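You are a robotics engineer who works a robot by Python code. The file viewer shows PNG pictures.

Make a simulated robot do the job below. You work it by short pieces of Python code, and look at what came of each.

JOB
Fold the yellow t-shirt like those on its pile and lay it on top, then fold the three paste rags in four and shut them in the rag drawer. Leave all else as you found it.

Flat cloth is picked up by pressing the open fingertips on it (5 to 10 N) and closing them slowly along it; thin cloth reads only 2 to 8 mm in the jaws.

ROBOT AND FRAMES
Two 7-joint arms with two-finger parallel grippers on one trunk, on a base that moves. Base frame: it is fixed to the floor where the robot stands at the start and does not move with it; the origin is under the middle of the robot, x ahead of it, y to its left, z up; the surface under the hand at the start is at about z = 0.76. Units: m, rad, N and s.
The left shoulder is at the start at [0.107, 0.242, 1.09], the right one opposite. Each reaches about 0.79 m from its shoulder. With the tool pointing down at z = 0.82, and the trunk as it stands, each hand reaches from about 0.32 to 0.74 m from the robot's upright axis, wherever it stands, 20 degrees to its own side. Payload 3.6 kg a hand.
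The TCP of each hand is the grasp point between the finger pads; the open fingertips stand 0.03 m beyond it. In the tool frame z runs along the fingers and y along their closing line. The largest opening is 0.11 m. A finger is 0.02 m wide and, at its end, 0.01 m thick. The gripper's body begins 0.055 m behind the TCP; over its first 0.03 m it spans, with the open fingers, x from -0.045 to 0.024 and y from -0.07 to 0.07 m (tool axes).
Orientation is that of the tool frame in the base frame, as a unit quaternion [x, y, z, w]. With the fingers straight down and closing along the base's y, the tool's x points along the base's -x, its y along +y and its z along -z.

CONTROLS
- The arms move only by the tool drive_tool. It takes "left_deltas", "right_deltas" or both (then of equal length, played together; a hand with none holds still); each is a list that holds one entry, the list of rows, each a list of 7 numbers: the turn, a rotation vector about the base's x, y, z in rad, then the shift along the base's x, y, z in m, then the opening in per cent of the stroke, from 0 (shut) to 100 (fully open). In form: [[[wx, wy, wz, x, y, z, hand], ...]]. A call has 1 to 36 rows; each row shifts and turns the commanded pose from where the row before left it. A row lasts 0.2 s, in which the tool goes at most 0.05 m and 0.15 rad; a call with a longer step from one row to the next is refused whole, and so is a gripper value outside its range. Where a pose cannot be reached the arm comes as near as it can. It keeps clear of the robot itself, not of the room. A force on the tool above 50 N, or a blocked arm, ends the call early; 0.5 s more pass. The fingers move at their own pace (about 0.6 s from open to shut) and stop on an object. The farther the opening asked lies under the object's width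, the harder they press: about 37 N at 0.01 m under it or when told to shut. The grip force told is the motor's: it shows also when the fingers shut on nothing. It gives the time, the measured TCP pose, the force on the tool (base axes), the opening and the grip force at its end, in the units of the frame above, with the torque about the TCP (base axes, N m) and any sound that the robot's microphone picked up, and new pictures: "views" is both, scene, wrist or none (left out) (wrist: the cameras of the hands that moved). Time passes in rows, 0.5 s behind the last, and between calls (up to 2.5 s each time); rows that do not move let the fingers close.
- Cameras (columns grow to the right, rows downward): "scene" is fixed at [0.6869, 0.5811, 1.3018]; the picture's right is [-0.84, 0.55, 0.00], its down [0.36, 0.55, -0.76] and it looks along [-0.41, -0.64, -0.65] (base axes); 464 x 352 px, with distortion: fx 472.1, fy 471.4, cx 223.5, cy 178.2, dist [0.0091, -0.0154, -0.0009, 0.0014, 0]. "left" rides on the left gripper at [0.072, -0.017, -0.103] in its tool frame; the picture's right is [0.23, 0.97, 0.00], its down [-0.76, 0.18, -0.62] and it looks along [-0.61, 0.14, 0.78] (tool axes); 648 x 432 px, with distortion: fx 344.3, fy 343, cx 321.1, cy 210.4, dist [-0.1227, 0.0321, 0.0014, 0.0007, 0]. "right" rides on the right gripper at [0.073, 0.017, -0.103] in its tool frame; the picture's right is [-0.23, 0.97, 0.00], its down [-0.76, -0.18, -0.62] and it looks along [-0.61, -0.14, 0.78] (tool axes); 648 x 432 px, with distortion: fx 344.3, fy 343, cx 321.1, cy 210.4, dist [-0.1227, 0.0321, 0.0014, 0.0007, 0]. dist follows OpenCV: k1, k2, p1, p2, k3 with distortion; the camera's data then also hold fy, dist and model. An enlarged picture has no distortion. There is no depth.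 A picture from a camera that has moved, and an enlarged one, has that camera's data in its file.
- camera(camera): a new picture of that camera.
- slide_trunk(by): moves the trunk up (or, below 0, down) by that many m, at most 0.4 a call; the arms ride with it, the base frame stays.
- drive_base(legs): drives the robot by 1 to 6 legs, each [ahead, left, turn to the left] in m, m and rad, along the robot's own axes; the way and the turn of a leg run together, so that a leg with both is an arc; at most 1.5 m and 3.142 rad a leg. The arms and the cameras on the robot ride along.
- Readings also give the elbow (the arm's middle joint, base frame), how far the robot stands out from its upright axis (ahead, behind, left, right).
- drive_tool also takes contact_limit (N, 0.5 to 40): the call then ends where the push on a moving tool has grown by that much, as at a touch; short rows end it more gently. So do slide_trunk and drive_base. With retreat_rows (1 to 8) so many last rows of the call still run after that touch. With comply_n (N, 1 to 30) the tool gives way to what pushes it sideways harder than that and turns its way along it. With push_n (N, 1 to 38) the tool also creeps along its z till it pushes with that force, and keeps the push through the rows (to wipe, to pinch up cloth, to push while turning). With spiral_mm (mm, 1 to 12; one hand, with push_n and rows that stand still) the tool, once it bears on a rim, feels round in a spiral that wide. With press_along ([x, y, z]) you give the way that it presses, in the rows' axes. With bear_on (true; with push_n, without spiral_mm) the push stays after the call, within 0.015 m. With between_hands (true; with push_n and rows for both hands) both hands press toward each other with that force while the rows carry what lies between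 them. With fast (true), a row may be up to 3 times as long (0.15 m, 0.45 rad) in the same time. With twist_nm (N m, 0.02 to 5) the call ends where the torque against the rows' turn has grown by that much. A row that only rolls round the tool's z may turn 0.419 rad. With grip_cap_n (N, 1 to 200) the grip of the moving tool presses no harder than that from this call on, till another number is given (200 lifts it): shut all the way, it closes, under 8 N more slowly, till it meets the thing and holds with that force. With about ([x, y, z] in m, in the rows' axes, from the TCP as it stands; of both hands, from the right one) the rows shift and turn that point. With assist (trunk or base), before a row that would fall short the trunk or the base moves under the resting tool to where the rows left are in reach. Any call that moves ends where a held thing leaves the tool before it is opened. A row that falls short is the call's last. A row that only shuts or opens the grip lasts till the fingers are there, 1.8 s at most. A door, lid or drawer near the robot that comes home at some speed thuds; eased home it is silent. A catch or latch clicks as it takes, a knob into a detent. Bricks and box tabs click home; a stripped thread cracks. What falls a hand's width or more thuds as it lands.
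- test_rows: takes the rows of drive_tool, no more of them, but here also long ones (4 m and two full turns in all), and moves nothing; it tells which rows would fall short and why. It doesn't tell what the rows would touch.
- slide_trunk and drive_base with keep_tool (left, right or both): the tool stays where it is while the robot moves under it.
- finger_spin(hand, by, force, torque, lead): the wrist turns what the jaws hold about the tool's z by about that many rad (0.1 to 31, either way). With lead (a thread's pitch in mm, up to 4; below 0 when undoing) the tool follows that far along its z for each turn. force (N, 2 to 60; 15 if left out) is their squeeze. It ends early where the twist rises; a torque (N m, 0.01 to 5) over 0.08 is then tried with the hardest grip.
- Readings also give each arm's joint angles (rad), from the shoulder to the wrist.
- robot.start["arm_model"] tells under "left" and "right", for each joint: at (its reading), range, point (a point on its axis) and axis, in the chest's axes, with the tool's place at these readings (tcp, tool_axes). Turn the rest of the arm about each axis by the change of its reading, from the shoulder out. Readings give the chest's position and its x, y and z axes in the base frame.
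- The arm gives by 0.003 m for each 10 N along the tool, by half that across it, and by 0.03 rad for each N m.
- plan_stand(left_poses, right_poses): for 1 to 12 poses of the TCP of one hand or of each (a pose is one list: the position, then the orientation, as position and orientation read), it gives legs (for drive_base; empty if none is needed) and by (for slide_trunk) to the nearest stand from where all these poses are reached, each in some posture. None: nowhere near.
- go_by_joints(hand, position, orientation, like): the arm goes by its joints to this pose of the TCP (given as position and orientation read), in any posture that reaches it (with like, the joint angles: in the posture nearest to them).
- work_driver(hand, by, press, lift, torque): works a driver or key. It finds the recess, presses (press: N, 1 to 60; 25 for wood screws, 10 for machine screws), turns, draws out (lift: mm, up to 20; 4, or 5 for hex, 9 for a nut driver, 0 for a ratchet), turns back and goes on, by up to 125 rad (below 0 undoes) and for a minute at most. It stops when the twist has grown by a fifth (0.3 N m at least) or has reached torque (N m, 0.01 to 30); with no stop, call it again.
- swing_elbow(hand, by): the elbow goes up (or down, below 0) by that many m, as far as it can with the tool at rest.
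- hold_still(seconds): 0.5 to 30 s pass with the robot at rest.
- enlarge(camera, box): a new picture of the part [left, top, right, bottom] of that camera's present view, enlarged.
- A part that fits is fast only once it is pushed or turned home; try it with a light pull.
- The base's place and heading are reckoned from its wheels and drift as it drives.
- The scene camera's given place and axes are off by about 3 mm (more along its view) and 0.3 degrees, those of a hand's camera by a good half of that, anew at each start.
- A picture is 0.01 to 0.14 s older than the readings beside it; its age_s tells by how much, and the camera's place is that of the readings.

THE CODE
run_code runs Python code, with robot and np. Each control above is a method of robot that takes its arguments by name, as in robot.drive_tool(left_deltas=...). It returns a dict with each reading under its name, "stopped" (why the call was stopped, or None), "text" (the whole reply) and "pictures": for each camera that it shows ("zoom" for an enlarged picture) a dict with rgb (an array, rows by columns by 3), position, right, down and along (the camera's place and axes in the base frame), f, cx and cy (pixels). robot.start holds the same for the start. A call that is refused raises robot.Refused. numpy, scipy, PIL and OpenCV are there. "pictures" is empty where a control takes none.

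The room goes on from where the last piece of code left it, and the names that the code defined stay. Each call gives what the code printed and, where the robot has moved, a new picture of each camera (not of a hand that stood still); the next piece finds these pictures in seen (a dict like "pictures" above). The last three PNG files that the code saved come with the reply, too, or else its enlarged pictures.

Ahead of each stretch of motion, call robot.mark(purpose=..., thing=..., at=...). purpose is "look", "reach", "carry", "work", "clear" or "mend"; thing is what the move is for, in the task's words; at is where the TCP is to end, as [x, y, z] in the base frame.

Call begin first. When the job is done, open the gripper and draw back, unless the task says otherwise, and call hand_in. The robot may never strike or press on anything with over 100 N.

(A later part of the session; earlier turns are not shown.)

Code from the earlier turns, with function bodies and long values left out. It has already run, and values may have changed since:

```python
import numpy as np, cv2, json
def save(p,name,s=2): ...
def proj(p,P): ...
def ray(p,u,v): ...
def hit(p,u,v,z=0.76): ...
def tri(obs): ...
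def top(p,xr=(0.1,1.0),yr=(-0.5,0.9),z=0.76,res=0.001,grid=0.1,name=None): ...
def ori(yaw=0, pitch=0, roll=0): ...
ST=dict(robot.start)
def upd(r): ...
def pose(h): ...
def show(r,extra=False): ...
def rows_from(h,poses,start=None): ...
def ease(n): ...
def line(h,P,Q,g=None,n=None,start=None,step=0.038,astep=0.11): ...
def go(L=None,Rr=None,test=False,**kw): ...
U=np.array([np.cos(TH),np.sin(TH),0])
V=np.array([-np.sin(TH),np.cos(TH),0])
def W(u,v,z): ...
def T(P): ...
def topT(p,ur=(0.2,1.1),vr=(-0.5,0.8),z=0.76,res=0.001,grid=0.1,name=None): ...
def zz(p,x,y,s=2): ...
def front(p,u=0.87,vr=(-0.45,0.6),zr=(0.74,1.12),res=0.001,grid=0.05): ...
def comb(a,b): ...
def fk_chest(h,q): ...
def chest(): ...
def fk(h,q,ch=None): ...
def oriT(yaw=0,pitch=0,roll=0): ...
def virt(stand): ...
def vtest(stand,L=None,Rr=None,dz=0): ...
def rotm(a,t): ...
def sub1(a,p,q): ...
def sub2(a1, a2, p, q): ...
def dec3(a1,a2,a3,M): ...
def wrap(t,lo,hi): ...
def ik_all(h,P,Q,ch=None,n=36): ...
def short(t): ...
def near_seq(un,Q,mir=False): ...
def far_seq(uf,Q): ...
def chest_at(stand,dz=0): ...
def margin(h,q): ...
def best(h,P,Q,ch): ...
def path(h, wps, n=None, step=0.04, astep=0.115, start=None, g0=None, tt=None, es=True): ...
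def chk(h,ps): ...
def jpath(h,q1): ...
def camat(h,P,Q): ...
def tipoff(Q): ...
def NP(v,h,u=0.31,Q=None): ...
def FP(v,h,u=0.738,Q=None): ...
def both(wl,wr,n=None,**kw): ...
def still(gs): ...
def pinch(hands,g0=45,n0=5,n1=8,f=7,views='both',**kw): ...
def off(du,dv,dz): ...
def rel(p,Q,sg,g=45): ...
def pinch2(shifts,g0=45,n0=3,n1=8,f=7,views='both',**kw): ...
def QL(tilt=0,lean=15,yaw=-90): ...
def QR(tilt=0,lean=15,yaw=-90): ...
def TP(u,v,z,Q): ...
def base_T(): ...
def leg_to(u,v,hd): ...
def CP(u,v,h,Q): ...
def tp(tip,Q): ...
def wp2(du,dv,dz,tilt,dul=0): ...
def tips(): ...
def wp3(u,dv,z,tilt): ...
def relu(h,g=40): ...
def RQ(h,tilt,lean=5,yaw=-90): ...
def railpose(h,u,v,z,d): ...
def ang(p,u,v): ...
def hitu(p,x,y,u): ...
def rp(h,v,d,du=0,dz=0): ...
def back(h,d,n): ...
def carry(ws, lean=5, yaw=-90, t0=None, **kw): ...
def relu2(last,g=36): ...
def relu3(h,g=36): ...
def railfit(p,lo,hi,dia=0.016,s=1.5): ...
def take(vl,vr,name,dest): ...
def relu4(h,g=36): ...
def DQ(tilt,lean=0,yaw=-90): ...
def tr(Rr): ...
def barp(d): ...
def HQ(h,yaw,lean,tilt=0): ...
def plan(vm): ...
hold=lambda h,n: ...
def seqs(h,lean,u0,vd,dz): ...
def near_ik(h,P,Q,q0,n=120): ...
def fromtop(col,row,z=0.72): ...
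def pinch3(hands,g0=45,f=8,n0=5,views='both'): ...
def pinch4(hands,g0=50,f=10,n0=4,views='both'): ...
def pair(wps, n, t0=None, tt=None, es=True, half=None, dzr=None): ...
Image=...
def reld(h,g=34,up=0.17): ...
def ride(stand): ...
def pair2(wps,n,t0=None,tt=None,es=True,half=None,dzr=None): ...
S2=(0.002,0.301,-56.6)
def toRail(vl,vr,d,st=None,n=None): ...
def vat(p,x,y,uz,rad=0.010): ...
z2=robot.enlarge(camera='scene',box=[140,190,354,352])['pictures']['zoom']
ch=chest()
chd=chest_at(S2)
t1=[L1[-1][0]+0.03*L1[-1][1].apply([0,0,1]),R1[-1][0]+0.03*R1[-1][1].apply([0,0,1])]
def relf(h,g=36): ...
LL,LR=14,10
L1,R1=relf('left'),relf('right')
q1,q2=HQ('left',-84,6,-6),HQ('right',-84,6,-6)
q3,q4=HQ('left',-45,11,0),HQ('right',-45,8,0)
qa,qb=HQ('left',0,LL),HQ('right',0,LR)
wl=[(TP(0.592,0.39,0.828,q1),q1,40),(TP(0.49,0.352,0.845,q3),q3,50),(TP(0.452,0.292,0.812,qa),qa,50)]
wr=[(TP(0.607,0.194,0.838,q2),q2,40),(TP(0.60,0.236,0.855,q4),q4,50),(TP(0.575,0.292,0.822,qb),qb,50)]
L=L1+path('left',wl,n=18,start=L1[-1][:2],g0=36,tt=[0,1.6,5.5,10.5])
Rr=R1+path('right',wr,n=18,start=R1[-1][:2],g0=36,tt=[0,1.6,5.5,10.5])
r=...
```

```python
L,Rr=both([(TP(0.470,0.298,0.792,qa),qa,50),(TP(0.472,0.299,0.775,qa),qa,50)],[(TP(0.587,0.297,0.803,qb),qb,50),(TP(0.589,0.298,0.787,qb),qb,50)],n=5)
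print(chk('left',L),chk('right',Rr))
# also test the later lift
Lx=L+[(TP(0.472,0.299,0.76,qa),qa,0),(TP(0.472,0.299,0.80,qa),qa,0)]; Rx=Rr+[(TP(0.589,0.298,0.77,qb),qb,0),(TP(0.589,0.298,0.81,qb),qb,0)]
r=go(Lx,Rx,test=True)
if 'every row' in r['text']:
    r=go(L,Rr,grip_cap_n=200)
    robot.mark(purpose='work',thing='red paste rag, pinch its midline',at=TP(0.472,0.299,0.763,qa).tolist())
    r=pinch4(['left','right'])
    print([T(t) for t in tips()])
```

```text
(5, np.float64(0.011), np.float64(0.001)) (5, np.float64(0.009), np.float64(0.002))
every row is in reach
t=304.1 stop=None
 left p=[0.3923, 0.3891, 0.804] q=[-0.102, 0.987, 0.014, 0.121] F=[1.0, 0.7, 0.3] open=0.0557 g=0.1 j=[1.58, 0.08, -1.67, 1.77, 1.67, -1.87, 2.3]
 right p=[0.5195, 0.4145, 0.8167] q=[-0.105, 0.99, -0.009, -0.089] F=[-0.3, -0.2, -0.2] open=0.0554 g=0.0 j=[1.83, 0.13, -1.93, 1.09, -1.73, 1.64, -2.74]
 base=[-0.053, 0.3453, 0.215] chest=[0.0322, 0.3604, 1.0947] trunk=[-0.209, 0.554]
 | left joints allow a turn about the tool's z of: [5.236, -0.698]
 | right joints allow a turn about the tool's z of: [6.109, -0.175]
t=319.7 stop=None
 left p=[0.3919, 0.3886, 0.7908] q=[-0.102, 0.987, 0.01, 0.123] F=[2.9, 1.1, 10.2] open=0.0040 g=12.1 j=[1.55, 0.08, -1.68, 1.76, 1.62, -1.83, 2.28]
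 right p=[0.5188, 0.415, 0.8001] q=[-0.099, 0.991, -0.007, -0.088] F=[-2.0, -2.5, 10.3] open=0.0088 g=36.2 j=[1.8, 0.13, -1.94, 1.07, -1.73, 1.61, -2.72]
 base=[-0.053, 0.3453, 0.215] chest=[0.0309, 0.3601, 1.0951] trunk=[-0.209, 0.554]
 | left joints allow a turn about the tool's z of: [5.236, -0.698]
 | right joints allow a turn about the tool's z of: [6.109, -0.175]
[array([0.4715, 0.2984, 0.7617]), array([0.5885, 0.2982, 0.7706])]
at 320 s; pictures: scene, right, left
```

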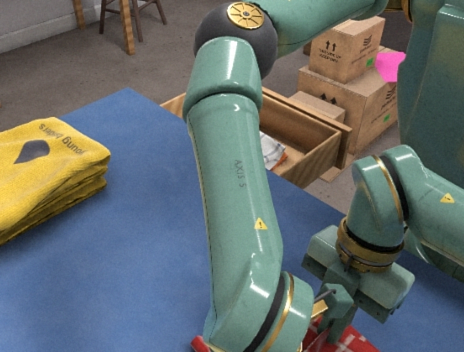

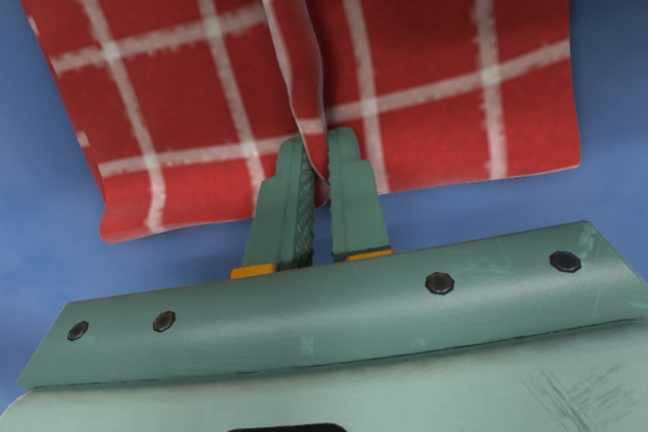

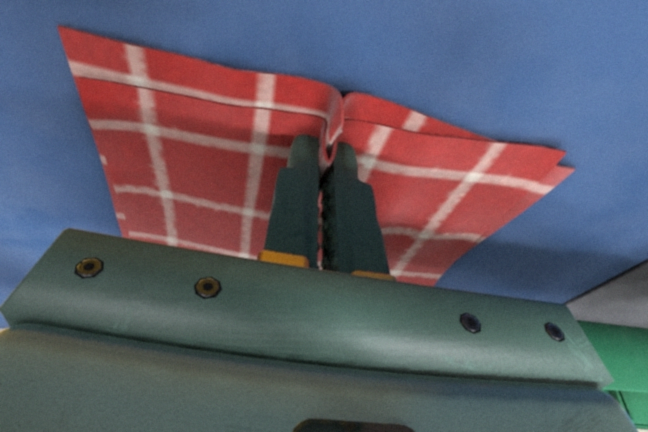

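```python
PT=(0,0)
a,b=tips(); c=(a+b)/2; half=np.linalg.norm((a-b)[:2])/2-0.0005
L,Rr,PTn=pair2([(c@U,c@V,0.80,-1,0),(c@U-0.012,c@V-0.008,0.865,-9,0),(c@U-0.04,c@V-0.02,0.905,-22,0)],n=12,half=half)
print(chk('left',L),chk('right',Rr))
r=go(L,Rr,test=True)
if 'every row' in r['text']:
    robot.mark(purpose='work',thing='red paste rag, second fold',at=L[-1][0].tolist())
    r=go(L,Rr,views='both'); PT=PTn
    print([T(t) for t in tips()], T(np.array(ST['left_elbow'])))
    for c_ in ('scene','left','right'): save(r['pictures'][c_],c_+'_now.png',1.6)
```

```text
(12, np.float64(0.019), np.float64(0.049)) (12, np.float64(0.02), np.float64(0.049))
every row is in reach
t=323.1 stop=None
 left p=[0.358, 0.3864, 0.9299] q=[0.085, 0.989, -0.007, 0.118] F=[1.8, 0.7, 0.0] open=0.0040 g=12.9 j=[1.82, 0.14, -1.5, 1.98, 2.02, -1.97, 2.09]
 right p=[0.4838, 0.3629, 0.9388] q=[0.084, 0.993, 0.008, -0.086] F=[-1.0, -0.2, -0.2] open=0.0033 g=36.7 j=[2.08, 0.42, -1.84, 1.53, -1.68, 1.74, -2.25]
 base=[-0.053, 0.3453, 0.215] chest=[0.032, 0.3601, 1.0952] trunk=[-0.209, 0.554]
 | left joints allow a turn about the tool's z of: [5.411, -1.047]
 | right joints allow a turn about the tool's z of: [5.76, -0.698]
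[array([0.4371, 0.3011, 0.9007]), array([0.5439, 0.2563, 0.9092])] [0.4353 0.6048 1.0958]
at 323 s; pictures: scene, right, left, scene_now.png, left_now.png, right_now.png
```

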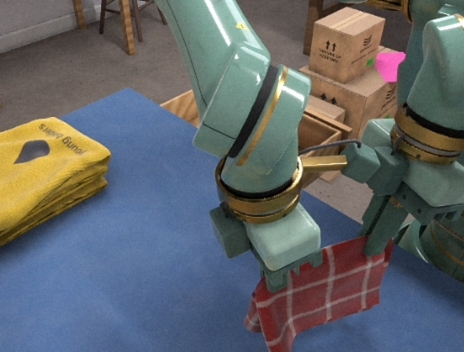

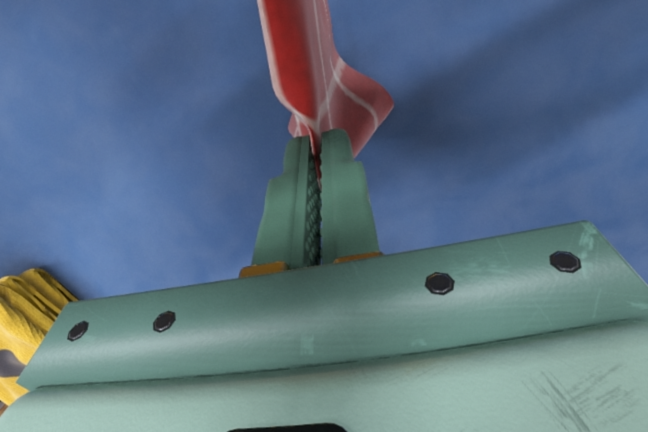

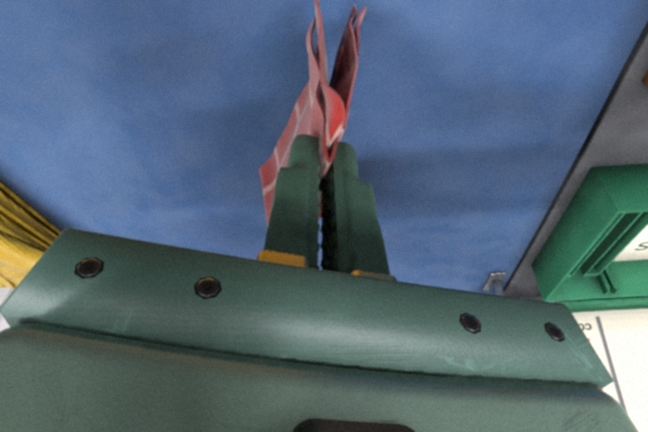

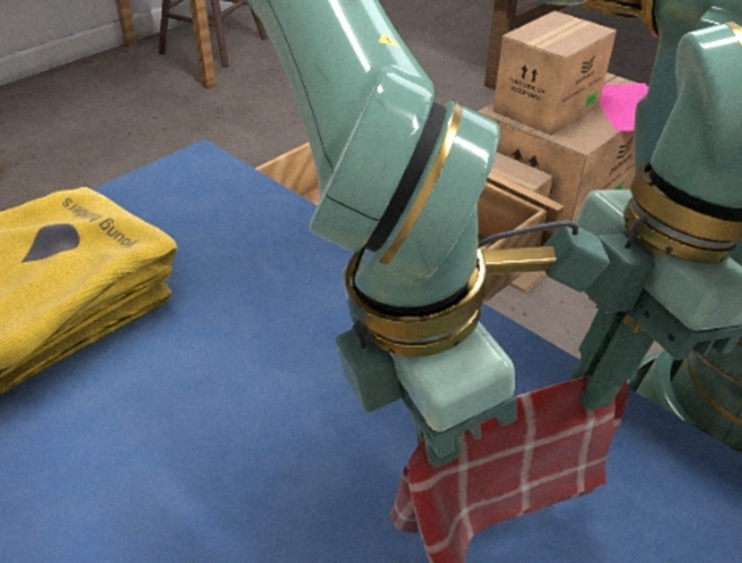

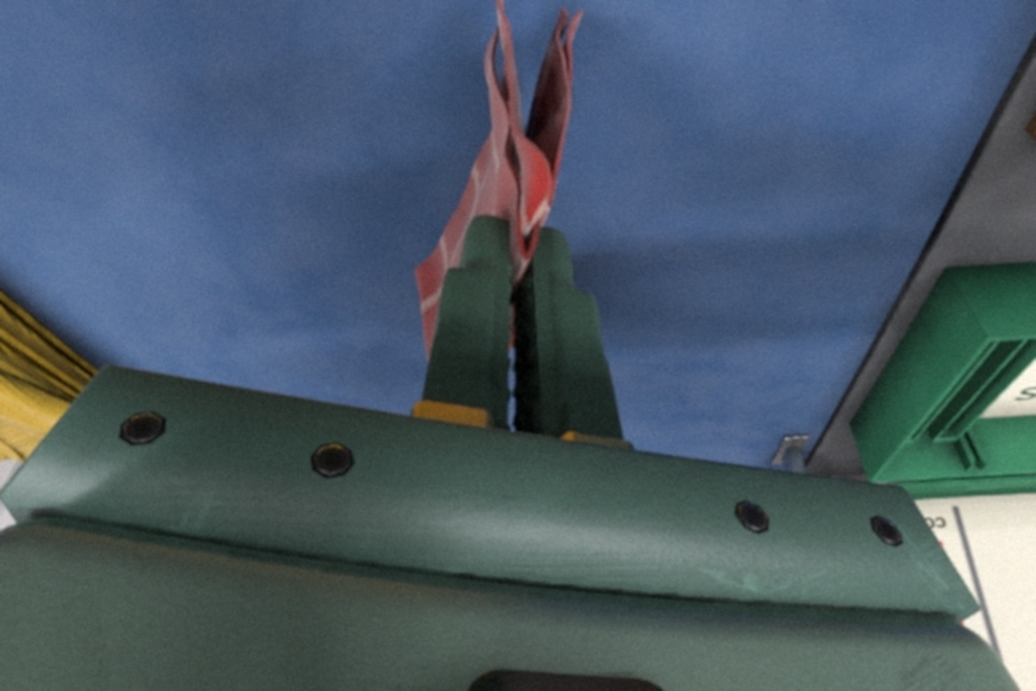

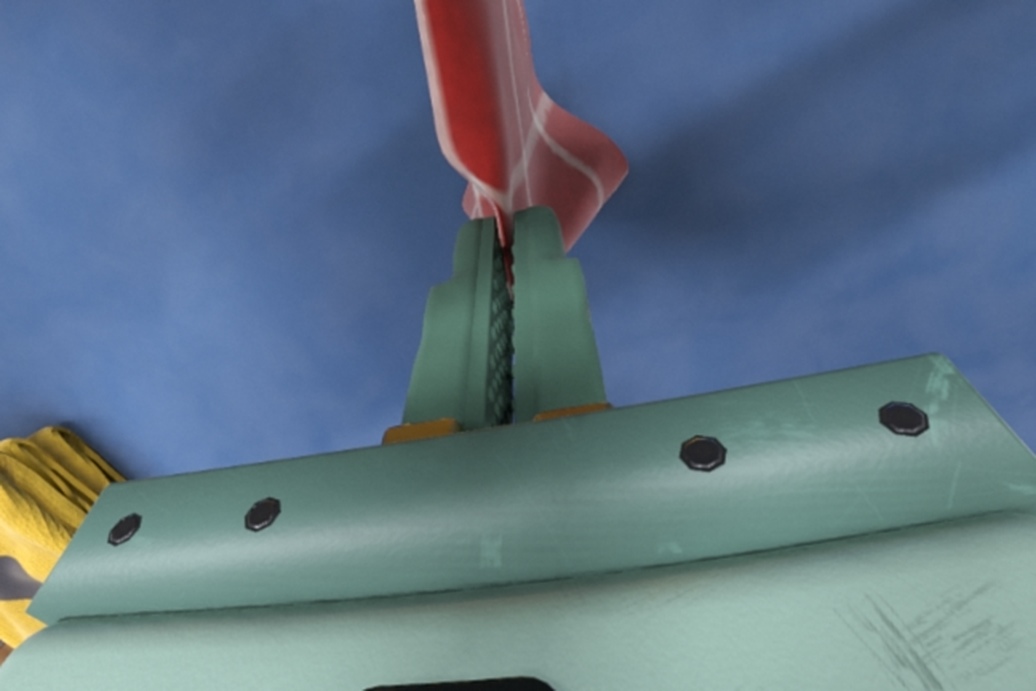

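```python
robot.mark(purpose='carry',thing='red paste rag into the rag drawer',at=TP(0.13,-0.09,0.675,HQ('left',-90,LL,0)).tolist())
hd0=base_T()[2]
r=upd(robot.drive_base(legs=[leg_to(*S2)])); show(r); print(base_T(),[T(t) for t in tips()],T(np.array(ST['left_elbow'])))
PT=(PT[0],PT[1]+base_T()[2]-hd0); print(PT)
ps={c:robot.camera(camera=c)['pictures'][c] for c in ('scene','left','right')}
ims=[topT(ps[c],(0.0,0.32),(-0.35,0.05),z=0.648+(0.01 if c=='right' else 0),res=0.0008,grid=0.05) for c in ps]
Image.fromarray(np.hstack(ims)).save('top.png')
```

```text
t=326.4 stop=None
 left p=[0.201, -0.0294, 0.93] q=[0.545, 0.83, -0.063, 0.1] F=[1.5, -0.9, 0.0] open=0.0040 g=11.9 j=[1.82, 0.14, -1.5, 1.98, 2.02, -1.97, 2.09]
 right p=[0.2506, -0.1475, 0.939] q=[0.546, 0.833, 0.047, -0.072] F=[-0.4, 1.0, 0.2] open=0.0033 g=37.4 j=[2.08, 0.42, -1.84, 1.53, -1.68, 1.74, -2.25]
 base=[-0.058, 0.2921, -0.772] chest=[0.0014, 0.229, 1.0953] trunk=[-0.209, 0.555]
[ 4.00000000e-03  2.97800000e-01 -5.62323418e+01] [array([ 0.192 , -0.0774,  0.9008]), array([ 0.2134, -0.1913,  0.9094])] [0.4453 0.0893 1.096 ]
(np.float64(0.0), np.float64(-78.55093437941225))
at 327 s; pictures: scene, right, left, top.png
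```

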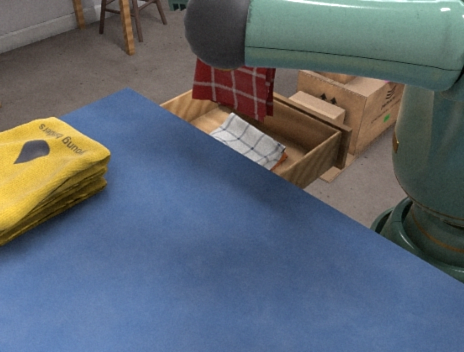

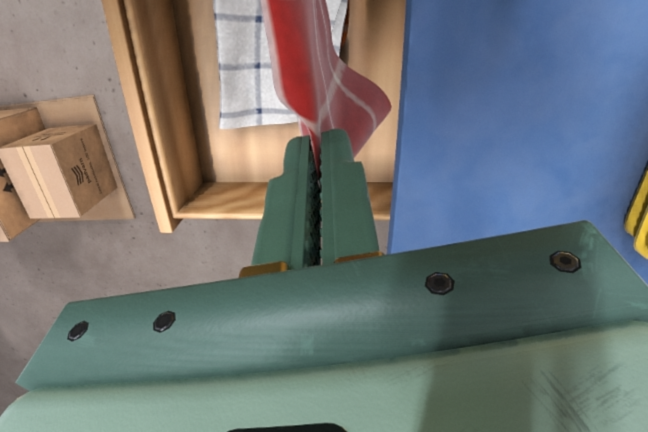

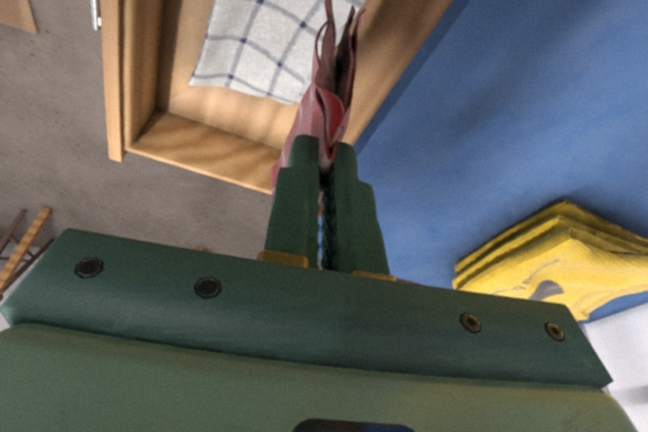

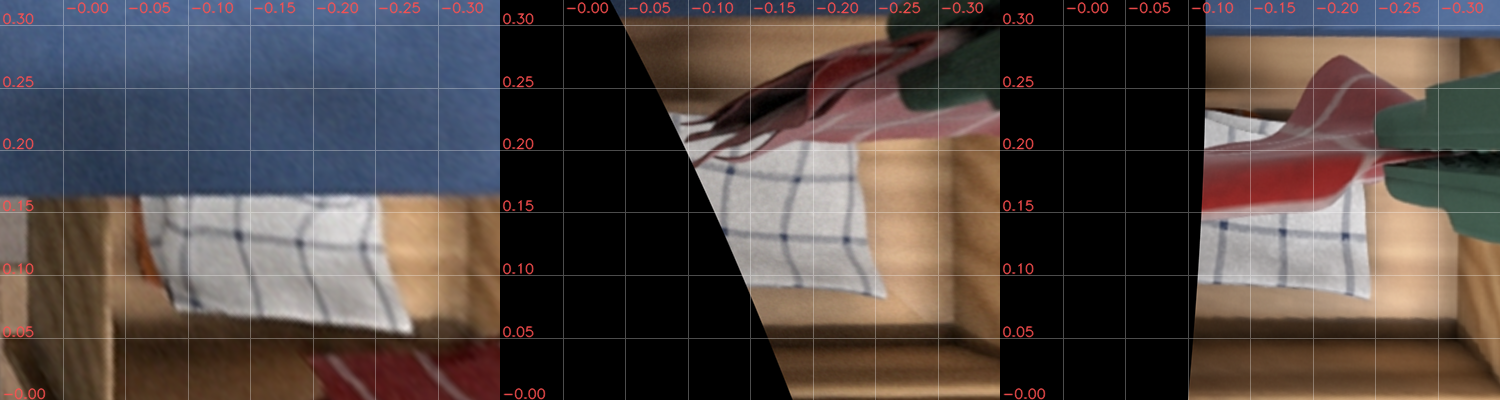

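```python
L,Rr,PTn=pair2([(0.203,-0.15,0.868,-88,1),(0.212,-0.155,0.828,-90,6),(0.242,-0.155,0.783,-90,14),(0.24,-0.155,0.755,-90,14),(0.194,-0.155,0.734,-90,12)],n=17)
print(chk('left',L),chk('right',Rr))
r=go(L,Rr,test=True)
if 'every row' in r['text']:
    r=go(L,Rr,views='both'); PT=PTn
    print([T(t) for t in tips()], T(np.array(ST['left_elbow'])))
    for c_ in ('left','right'): save(r['pictures'][c_],c_+'_now.png',1.6)
```

```text
(17, np.float64(0.017), np.float64(0.056)) (17, np.float64(0.017), np.float64(0.056))
every row is in reach
t=331.3 stop=None
 left p=[0.2026, -0.0489, 0.7626] q=[0.613, 0.774, 0.005, 0.159] F=[1.2, -0.3, 0.2] open=0.0040 g=12.5 j=[1.46, 0.02, -1.73, 1.75, 1.52, -1.94, 1.85]
 right p=[0.2284, -0.1735, 0.7713] q=[0.632, 0.763, 0.135, -0.002] F=[0.5, 0.5, 0.5] open=0.0033 g=36.7 j=[1.68, 0.62, -1.83, 1.62, -1.85, 1.22, -1.9]
 base=[-0.058, 0.2921, -0.772] chest=[0.0007, 0.2292, 1.0962] trunk=[-0.209, 0.555]
 | left joints allow a turn about the tool's z of: [4.712, -1.047]
 | right joints allow a turn about the tool's z of: [5.411, -1.047]
[array([ 0.1942, -0.097 ,  0.7341]), array([ 0.1936, -0.2121,  0.7424])] [0.403  0.0872 0.9799]
at 331 s; pictures: scene, right, left, left_now.png, right_now.png
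```

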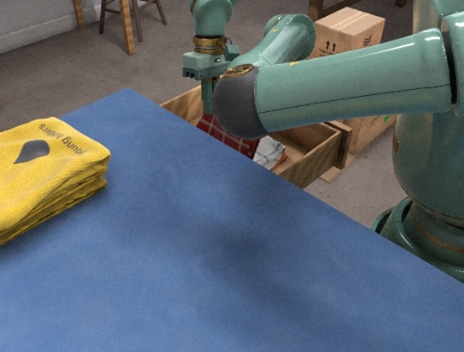

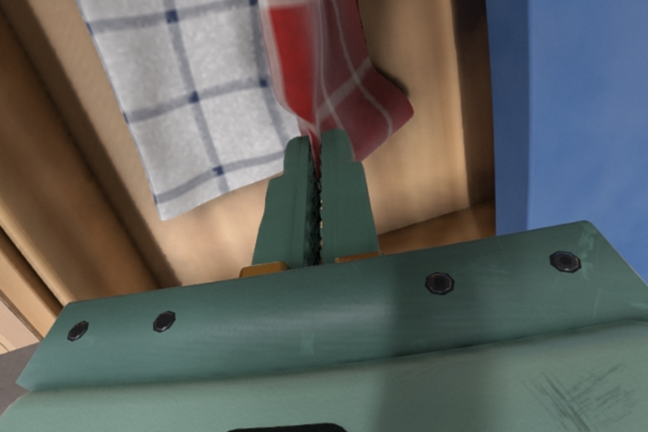

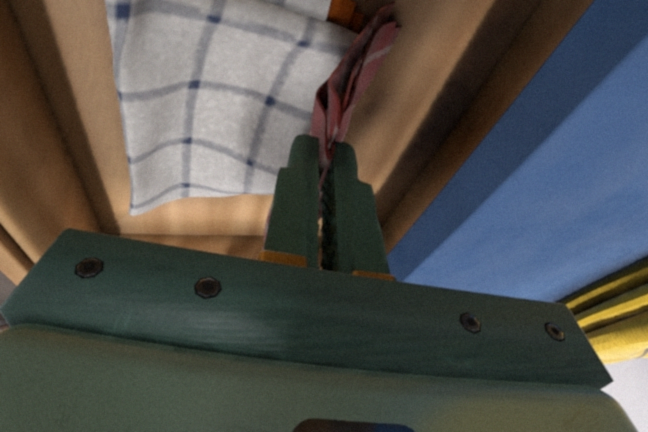

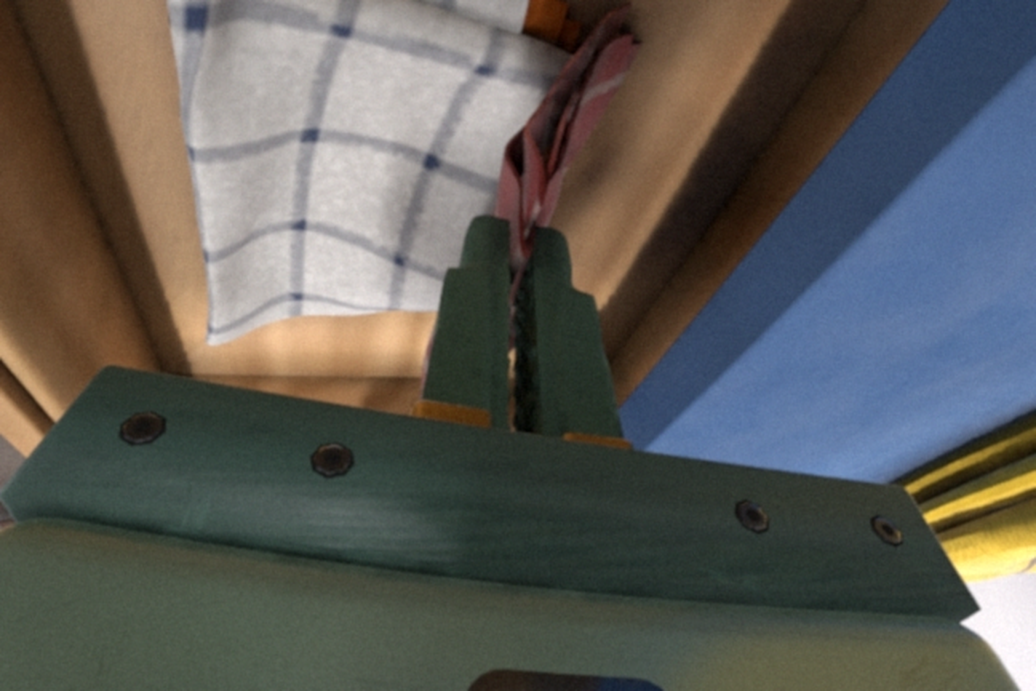

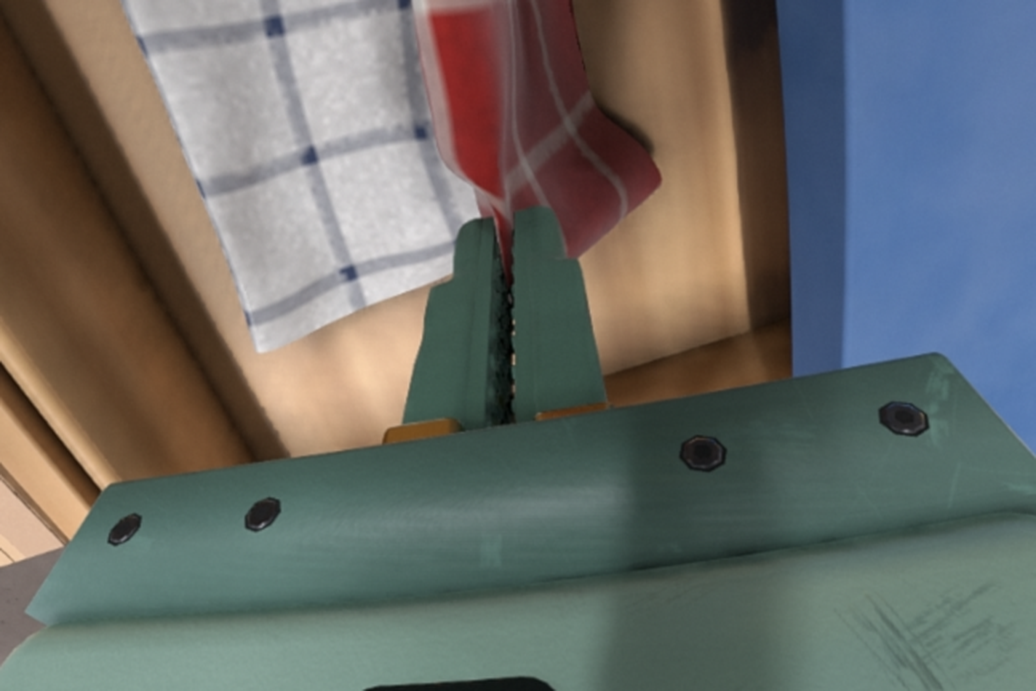

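```python
L,Rr,PTn=pair2([(0.158,-0.155,0.711,-90,7),(0.136,-0.155,0.688,-90,2),(0.129,-0.155,0.671,-90,0)],n=8)
print(chk('left',L),chk('right',Rr))
r=go(L,Rr,test=True)
if 'every row' in r['text']:
    r=go(L,Rr,views='both',contact_limit=6); PT=PTn
    print([T(t) for t in tips()], T(np.array(ST['left_elbow'])))
    for c in ('left','right'): save(r['pictures'][c],c+'_now.png',1.6)
```

```text
(8, np.float64(0.014), np.float64(0.041)) (8, np.float64(0.014), np.float64(0.041))
every row is in reach
t=336.2 stop=None
 left p=[0.1446, -0.0616, 0.7004] q=[0.622, 0.774, -0.076, 0.095] F=[1.5, -0.5, 0.1] open=0.0040 g=12.2 j=[1.27, -0.03, -1.72, 1.61, 1.29, -1.65, 1.66]
 right p=[0.1722, -0.1872, 0.7085] q=[0.627, 0.774, 0.055, -0.069] F=[-0.1, 0.3, 0.0] open=0.0033 g=37.0 j=[1.64, 0.61, -1.95, 1.56, -1.89, 1.29, -1.98]
 base=[-0.058, 0.2921, -0.772] chest=[0.0007, 0.2292, 1.0962] trunk=[-0.209, 0.555]
 | left joints allow a turn about the tool's z of: [4.712, -1.745]
 | right joints allow a turn about the tool's z of: [5.411, -1.047]
[array([ 0.1287, -0.0976,  0.6713]), array([ 0.1295, -0.2136,  0.679 ])] [0.3745 0.1025 0.9261]
at 336 s; pictures: scene, right, left, left_now.png, right_now.png
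```

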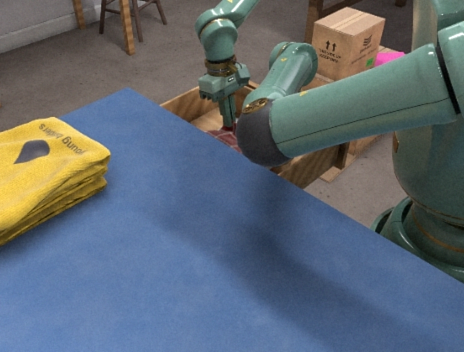

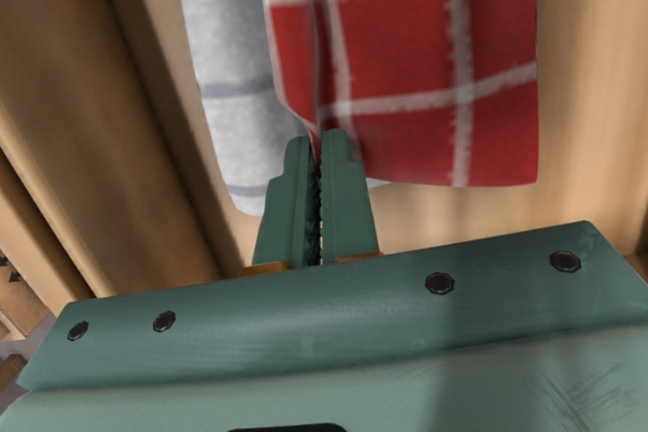

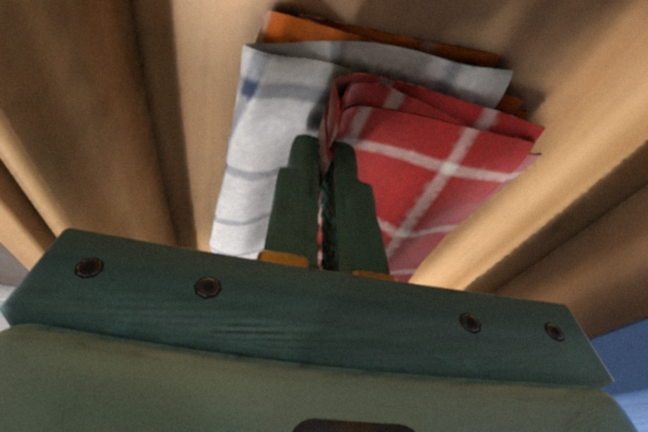

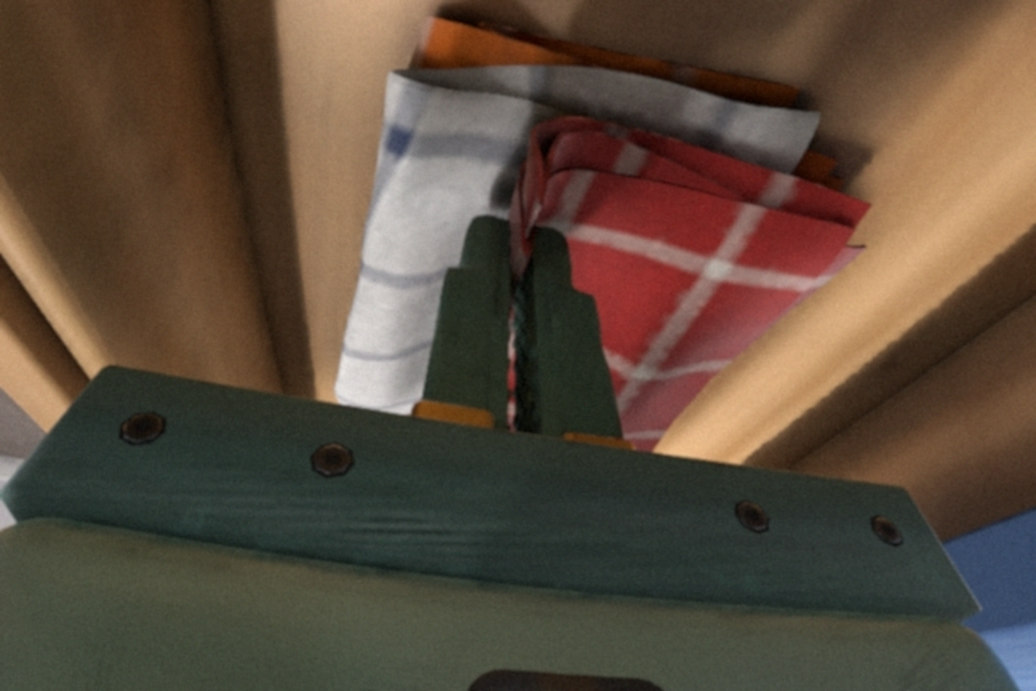

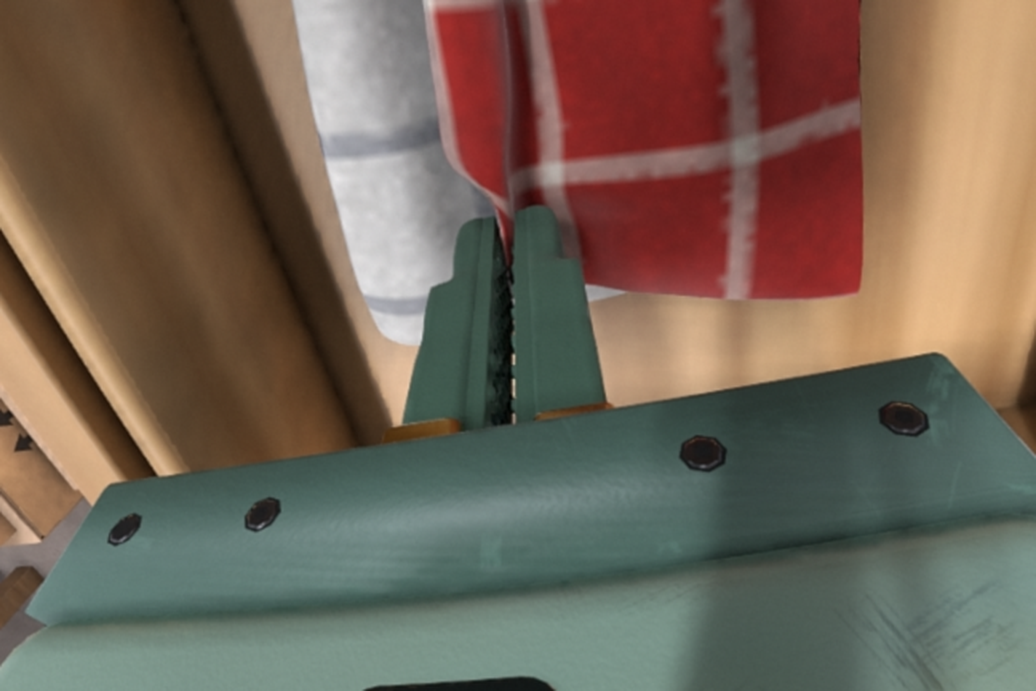

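```python
ch=chest()
for tl in (20,30,40):
  for ln in (0,10,20):
    out=[]
    for u in (-0.07,-0.03,0.1,0.24):
        Q=HQ('right',-90,ln,tl); b=best('right',TP(u,-0.158,0.657,Q),Q,ch).get('N+')
        out.append(None if b is None else (float(b[0]),b[1][[1,3,4,5]].tolist()))
    print(tl,ln,out)
```

```text
20 0 [(0.32, [1.43, 2.2, -2.45, 0.67]), (0.32, [1.23, 2.19, -2.53, 1.07]), (0.35, [0.86, 2.03, -2.51, 0.83]), (0.56, [0.45, 1.66, -2.31, 0.91])]
20 10 [(0.43, [1.4, 2.08, -1.95, 0.68]), (0.44, [1.3, 2.08, -2.04, 0.74]), (0.59, [0.92, 1.92, -2.13, 0.86]), (0.78, [0.5, 1.56, -2.04, 0.94])]
20 20 [(0.57, [1.38, 1.95, -1.65, 0.87]), (0.58, [1.26, 1.94, -1.65, 0.81]), (0.72, [0.88, 1.79, -2.11, 1.27]), (0.9, [0.5, 1.42, -1.85, 1.07])]
30 0 [(0.37, [1.49, 2.14, -2.32, 0.35]), (0.36, [0.84, 2.15, -2.48, 1.23]), (0.28, [1.01, 2.05, -2.58, 0.88]), (0.39, [0.53, 1.73, -2.47, 0.68])]
30 10 [(0.47, [1.18, 2.04, -1.97, 0.96]), (0.47, [1.36, 2.05, -1.81, 0.46]), (0.56, [0.97, 1.95, -2.27, 0.99]), (0.75, [0.6, 1.63, -2.11, 0.75])]
30 20 [(0.38, [1.38, 1.91, -1.53, 0.84]), (0.54, [1.33, 1.92, -1.55, 0.76]), (0.69, [0.99, 1.82, -1.67, 0.67]), (0.99, [0.59, 1.51, -1.85, 0.88])]
40 0 [(0.43, [1.44, 2.06, -1.56, 0.24]), (0.43, [1.0, 2.08, -2.09, 0.81]), (0.38, [0.99, 2.03, -2.48, 0.76]), (0.26, [0.66, 1.76, -2.61, 0.77])]
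40 10 [(0.26, [-0.1, 1.97, 1.32, 2.19]), (0.45, [1.34, 1.99, -1.55, 0.5]), (0.57, [0.84, 1.94, -2.26, 1.03]), (0.7, [0.66, 1.67, -2.16, 0.49])]
40 20 [(0.29, [-0.08, 1.86, 1.17, 2.19]), (0.29, [1.16, 1.88, -1.59, 0.91]), (0.68, [0.94, 1.83, -1.91, 0.93]), (0.95, [0.66, 1.56, -1.75, 0.62])]
at 336 s; pictures: none, as the robot has not moved
```

```python
L1,R1=reld('left')[:6],reld('right')[:6]
qa=HQ('left',-86,12,0); qb=HQ('right',-90,12,8)
L=L1+path('left',[(TP(0.135,-0.09,0.79,L1[-1][1]),L1[-1][1],34),(TP(0.185,-0.055,0.845,qa),qa,34)],n=5,start=L1[-1][:2],g0=34,es=False)
Rr=R1+path('right',[(TP(0.118,-0.21,0.785,qb),qb,34),(TP(0.10,-0.195,0.815,qb),qb,34)],n=5,start=R1[-1][:2],g0=34,es=False)
print(chk('left',L),chk('right',Rr)); r=go(L,Rr,test=True)
if 'every row' in r['text']:
    robot.mark(purpose='clear',thing='red paste rag',at=L[-1][0].tolist())
    r=go(L,Rr,views='both')
    print([T(t) for t in tips()], T(np.array(ST['left_elbow'])))
    pl=r['pictures']['left']; pr=r['pictures']['right']
    save(pl,'left_now.png',1.6); save(pr,'right_now.png',1.6)
    z=robot.enlarge(camera='scene',box=[150,70,360,200])['pictures']['zoom']; save(z,'z.png',1.5)
```

```text
(11, np.float64(0.032), np.float64(0.025)) (11, np.float64(0.03), np.float64(0.051))
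every row is in reach
t=339.0 stop=None
 left p=[0.1907, -0.0089, 0.8741] q=[0.6, 0.793, -0.066, 0.083] F=[1.2, -1.1, 0.1] open=0.0370 g=0.0 j=[1.66, 0.17, -1.54, 2.06, 1.86, -1.95, 1.98]
 right p=[0.1359, -0.1759, 0.8439] q=[0.627, 0.769, 0.119, -0.036] F=[0.1, 0.3, 0.1] open=0.0374 g=0.0 j=[1.87, 0.91, -1.85, 1.96, -1.82, 1.41, -1.95]
 base=[-0.058, 0.2921, -0.772] chest=[0.0011, 0.229, 1.0954] trunk=[-0.209, 0.555]
 | left joints allow a turn about the tool's z of: [5.236, -1.047]
 | right joints allow a turn about the tool's z of: [5.061, -1.047]
[array([ 0.1849, -0.0547,  0.8448]), array([ 0.1005, -0.1942,  0.8148])] [0.4516 0.0991 1.0431]
at 339 s; pictures: scene, right, left, left_now.png, right_now.png, z.png
```

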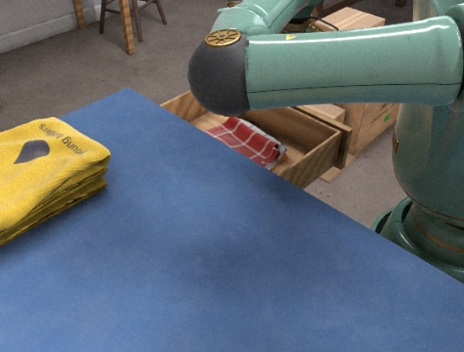

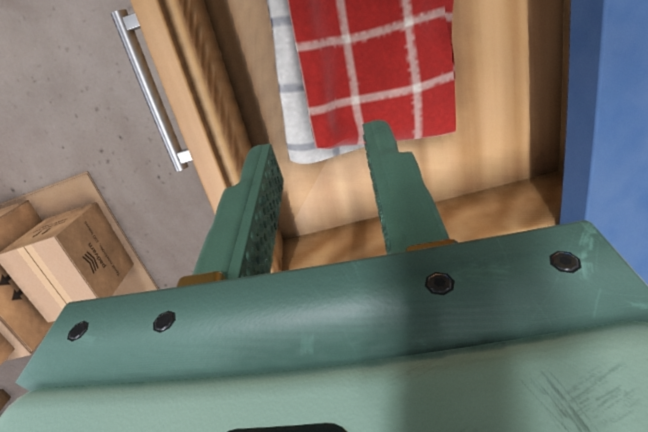

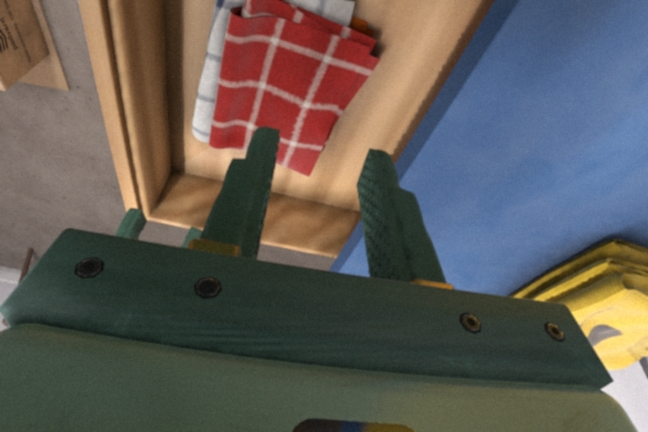

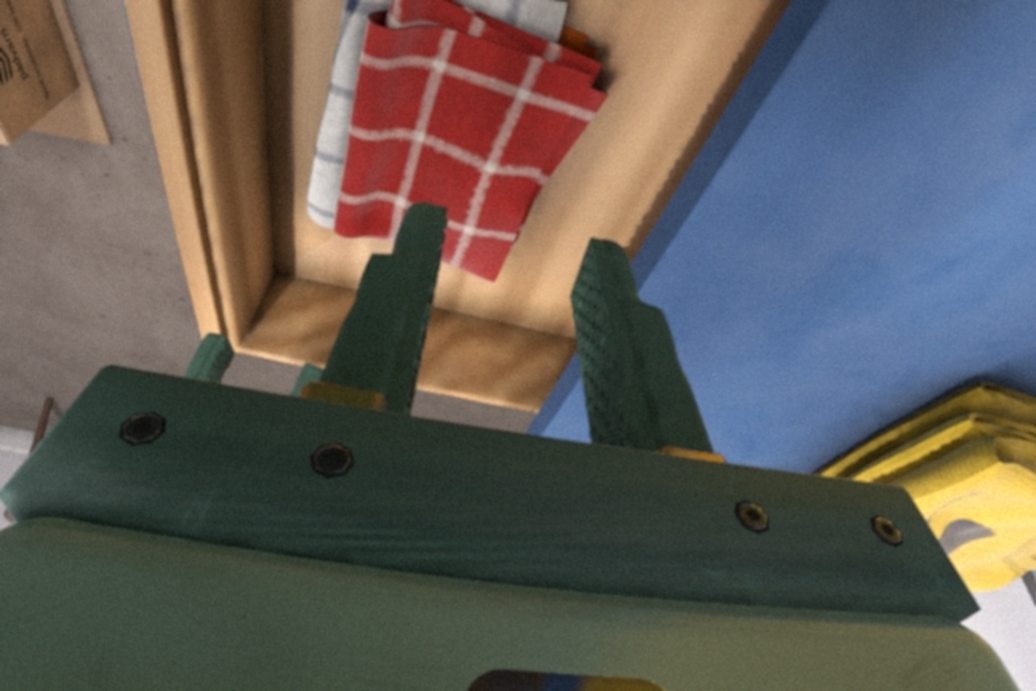

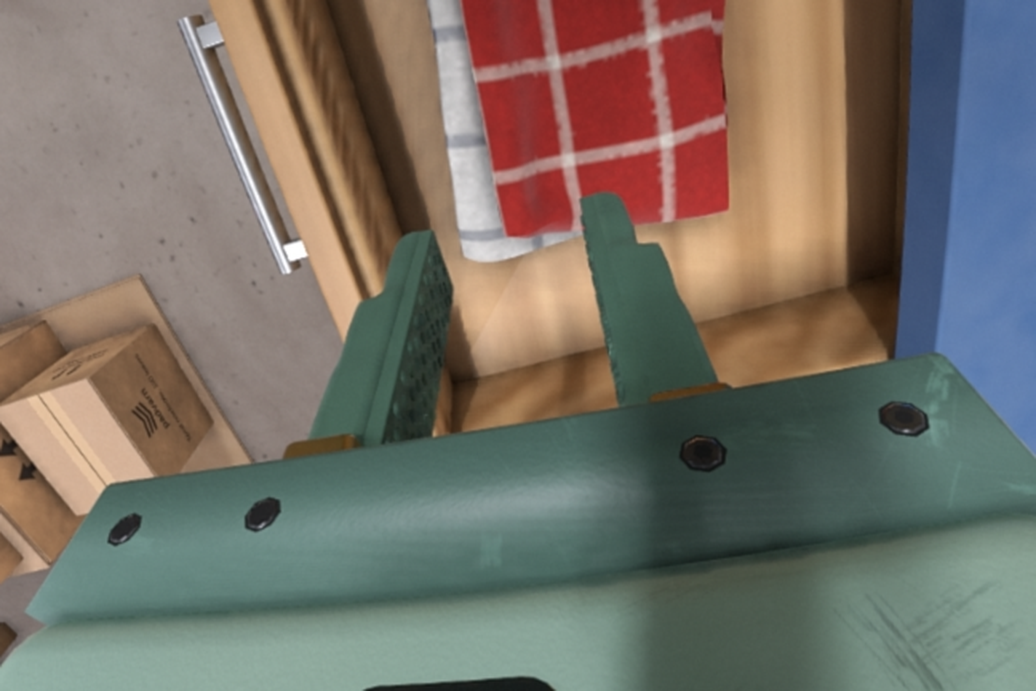

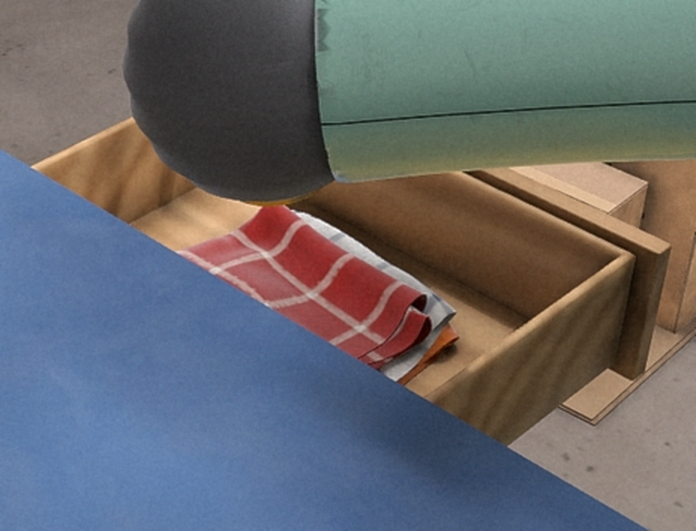

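```python
for obs in ([zz(z,398,285,1.5),zz(pl,368,60,1.6)],[zz(z,349,256,1.5),zz(pl,352,132,1.6)],[zz(z,300,224,1.5),zz(pl,341,198,1.6)],[zz(z,314,295,1.5),zz(pl,421,136,1.6)]):
    X,e=tri(obs); print(T(X).round(3),e)
print(T(hit(*zz(pr,187,22,1.6),0.675)),T(hit(*zz(pr,286,270,1.6),0.675)))
a=topT(pl,(0.0,0.32),(-0.35,0.05),z=0.665,res=0.0008,grid=0.05); b=topT(pr,(0.0,0.32),(-0.35,0.05),z=0.674,res=0.0008,grid=0.05)
Image.fromarray(np.hstack([a,b])).save('top.png')
```

```text
[ 0.11  -0.102  0.675] [array([3.4, 2.1]), array([0.8, 5. ])]
[ 0.104 -0.151  0.671] [array([3.2, 2.7]), array([0.3, 4.7])]
[ 0.1   -0.203  0.671] [array([2.6, 3. ]), array([-0.2,  3.9])]
[ 0.144 -0.148  0.66 ] [array([2.9, 2.5]), array([0.1, 4. ])]
[-0.0166 -0.0888  0.675 ] [-0.0187 -0.2151  0.675 ]
at 339 s; pictures: top.png
```

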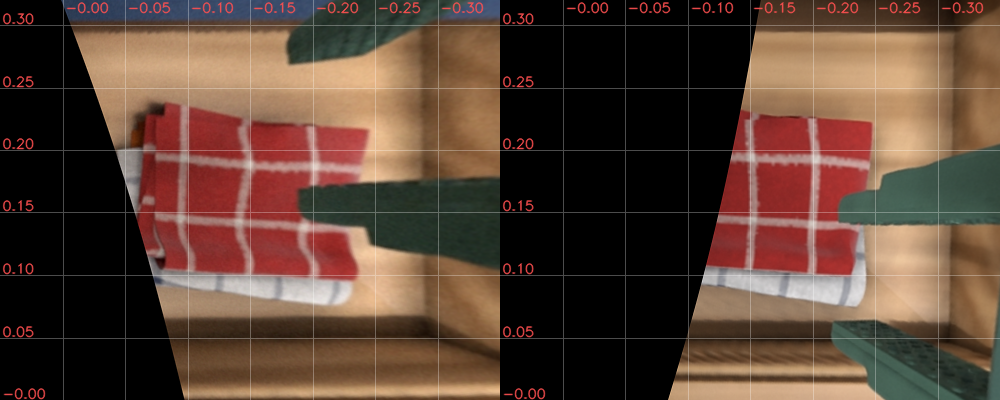

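```python
vh=-0.153
qf=lambda t:HQ('right',-90,12,t)
Ra=path('right',[(TP(0.0,-0.17,0.805,qf(13)),qf(13),15),(TP(-0.058,vh-0.002,0.74,qf(18)),qf(18),0),(TP(-0.058,vh,0.668,qf(20)),qf(20),0),(TP(-0.045,vh,0.659,qf(20)),qf(20),0)],n=13)
qa=HQ('left',-100,10,0)
La=path('left',[(TP(0.27,-0.005,0.885,HQ('left',-92,11,0)),HQ('left',-92,11,0),40),(TP(0.38,0.05,0.90,qa),qa,50)],n=13)
Rb=path('right',[(TP(0.195,vh,0.658,qf(34)),qf(34),0)],n=15,start=Ra[-1][:2],g0=0)
Rc=path('right',[(TP(0.255,vh,0.657,qf(37)),qf(37),0)],n=6,start=Rb[-1][:2],g0=0,es=False)
print(chk('left',La),chk('right',Ra+Rb+Rc))
for P,Q,g in Ra: print(T(P+0.03*Q.apply([0,0,1])).round(3)[[0,2]],end=' ')
r=go(La+[La[-1]]*(len(Rb)+len(Rc)),Ra+Rb+Rc,test=True)
if 'every row' in r['text']:
    robot.mark(purpose='reach',thing='rag drawer handle',at=Ra[-1][0].tolist())
    r=go(La,Ra,views='both'); print([T(t) for t in tips()], T(np.array(ST['left_elbow'])),T(np.array(ST['right_elbow'])))
```

```text
(13, np.float64(0.022), np.float64(0.025)) (34, np.float64(0.031), np.float64(0.026))
[0.086 0.815] [0.068 0.814] [0.047 0.812] [0.025 0.81 ] [0.004 0.806] [-0.019  0.796] [-0.041  0.776] [-0.056  0.752] [-0.058  0.729] [-0.058  0.703] [-0.058  0.68 ] [-0.058  0.666] [-0.045  0.659] every row is in reach
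t=342.1 stop=None
 left p=[0.3604, 0.1331, 0.93] q=[0.692, 0.717, -0.061, 0.064] F=[1.3, -0.6, 0.3] open=0.0539 g=0.2 j=[1.61, 0.94, -1.24, 2.36, 2.15, -2.0, 1.28]
 right p=[-0.0217, -0.1681, 0.6868] q=[0.631, 0.749, 0.201, 0.027] F=[0.2, 1.3, 0.7] open=0.0000 g=29.0 j=[1.53, 1.33, -2.12, 2.07, -1.91, 0.69, -2.03]
 base=[-0.058, 0.2921, -0.772] chest=[0.0005, 0.2295, 1.096] trunk=[-0.209, 0.555]
 | left joints allow a turn about the tool's z of: [4.712, -1.92]
 | right joints allow a turn about the tool's z of: [5.061, -1.047]
[array([0.3793, 0.0501, 0.9005]), array([-0.0459, -0.1539,  0.6593])] [0.5696 0.3042 1.059 ] [-0.3387 -0.165   1.05  ]
at 342 s; pictures: scene, right, left
```

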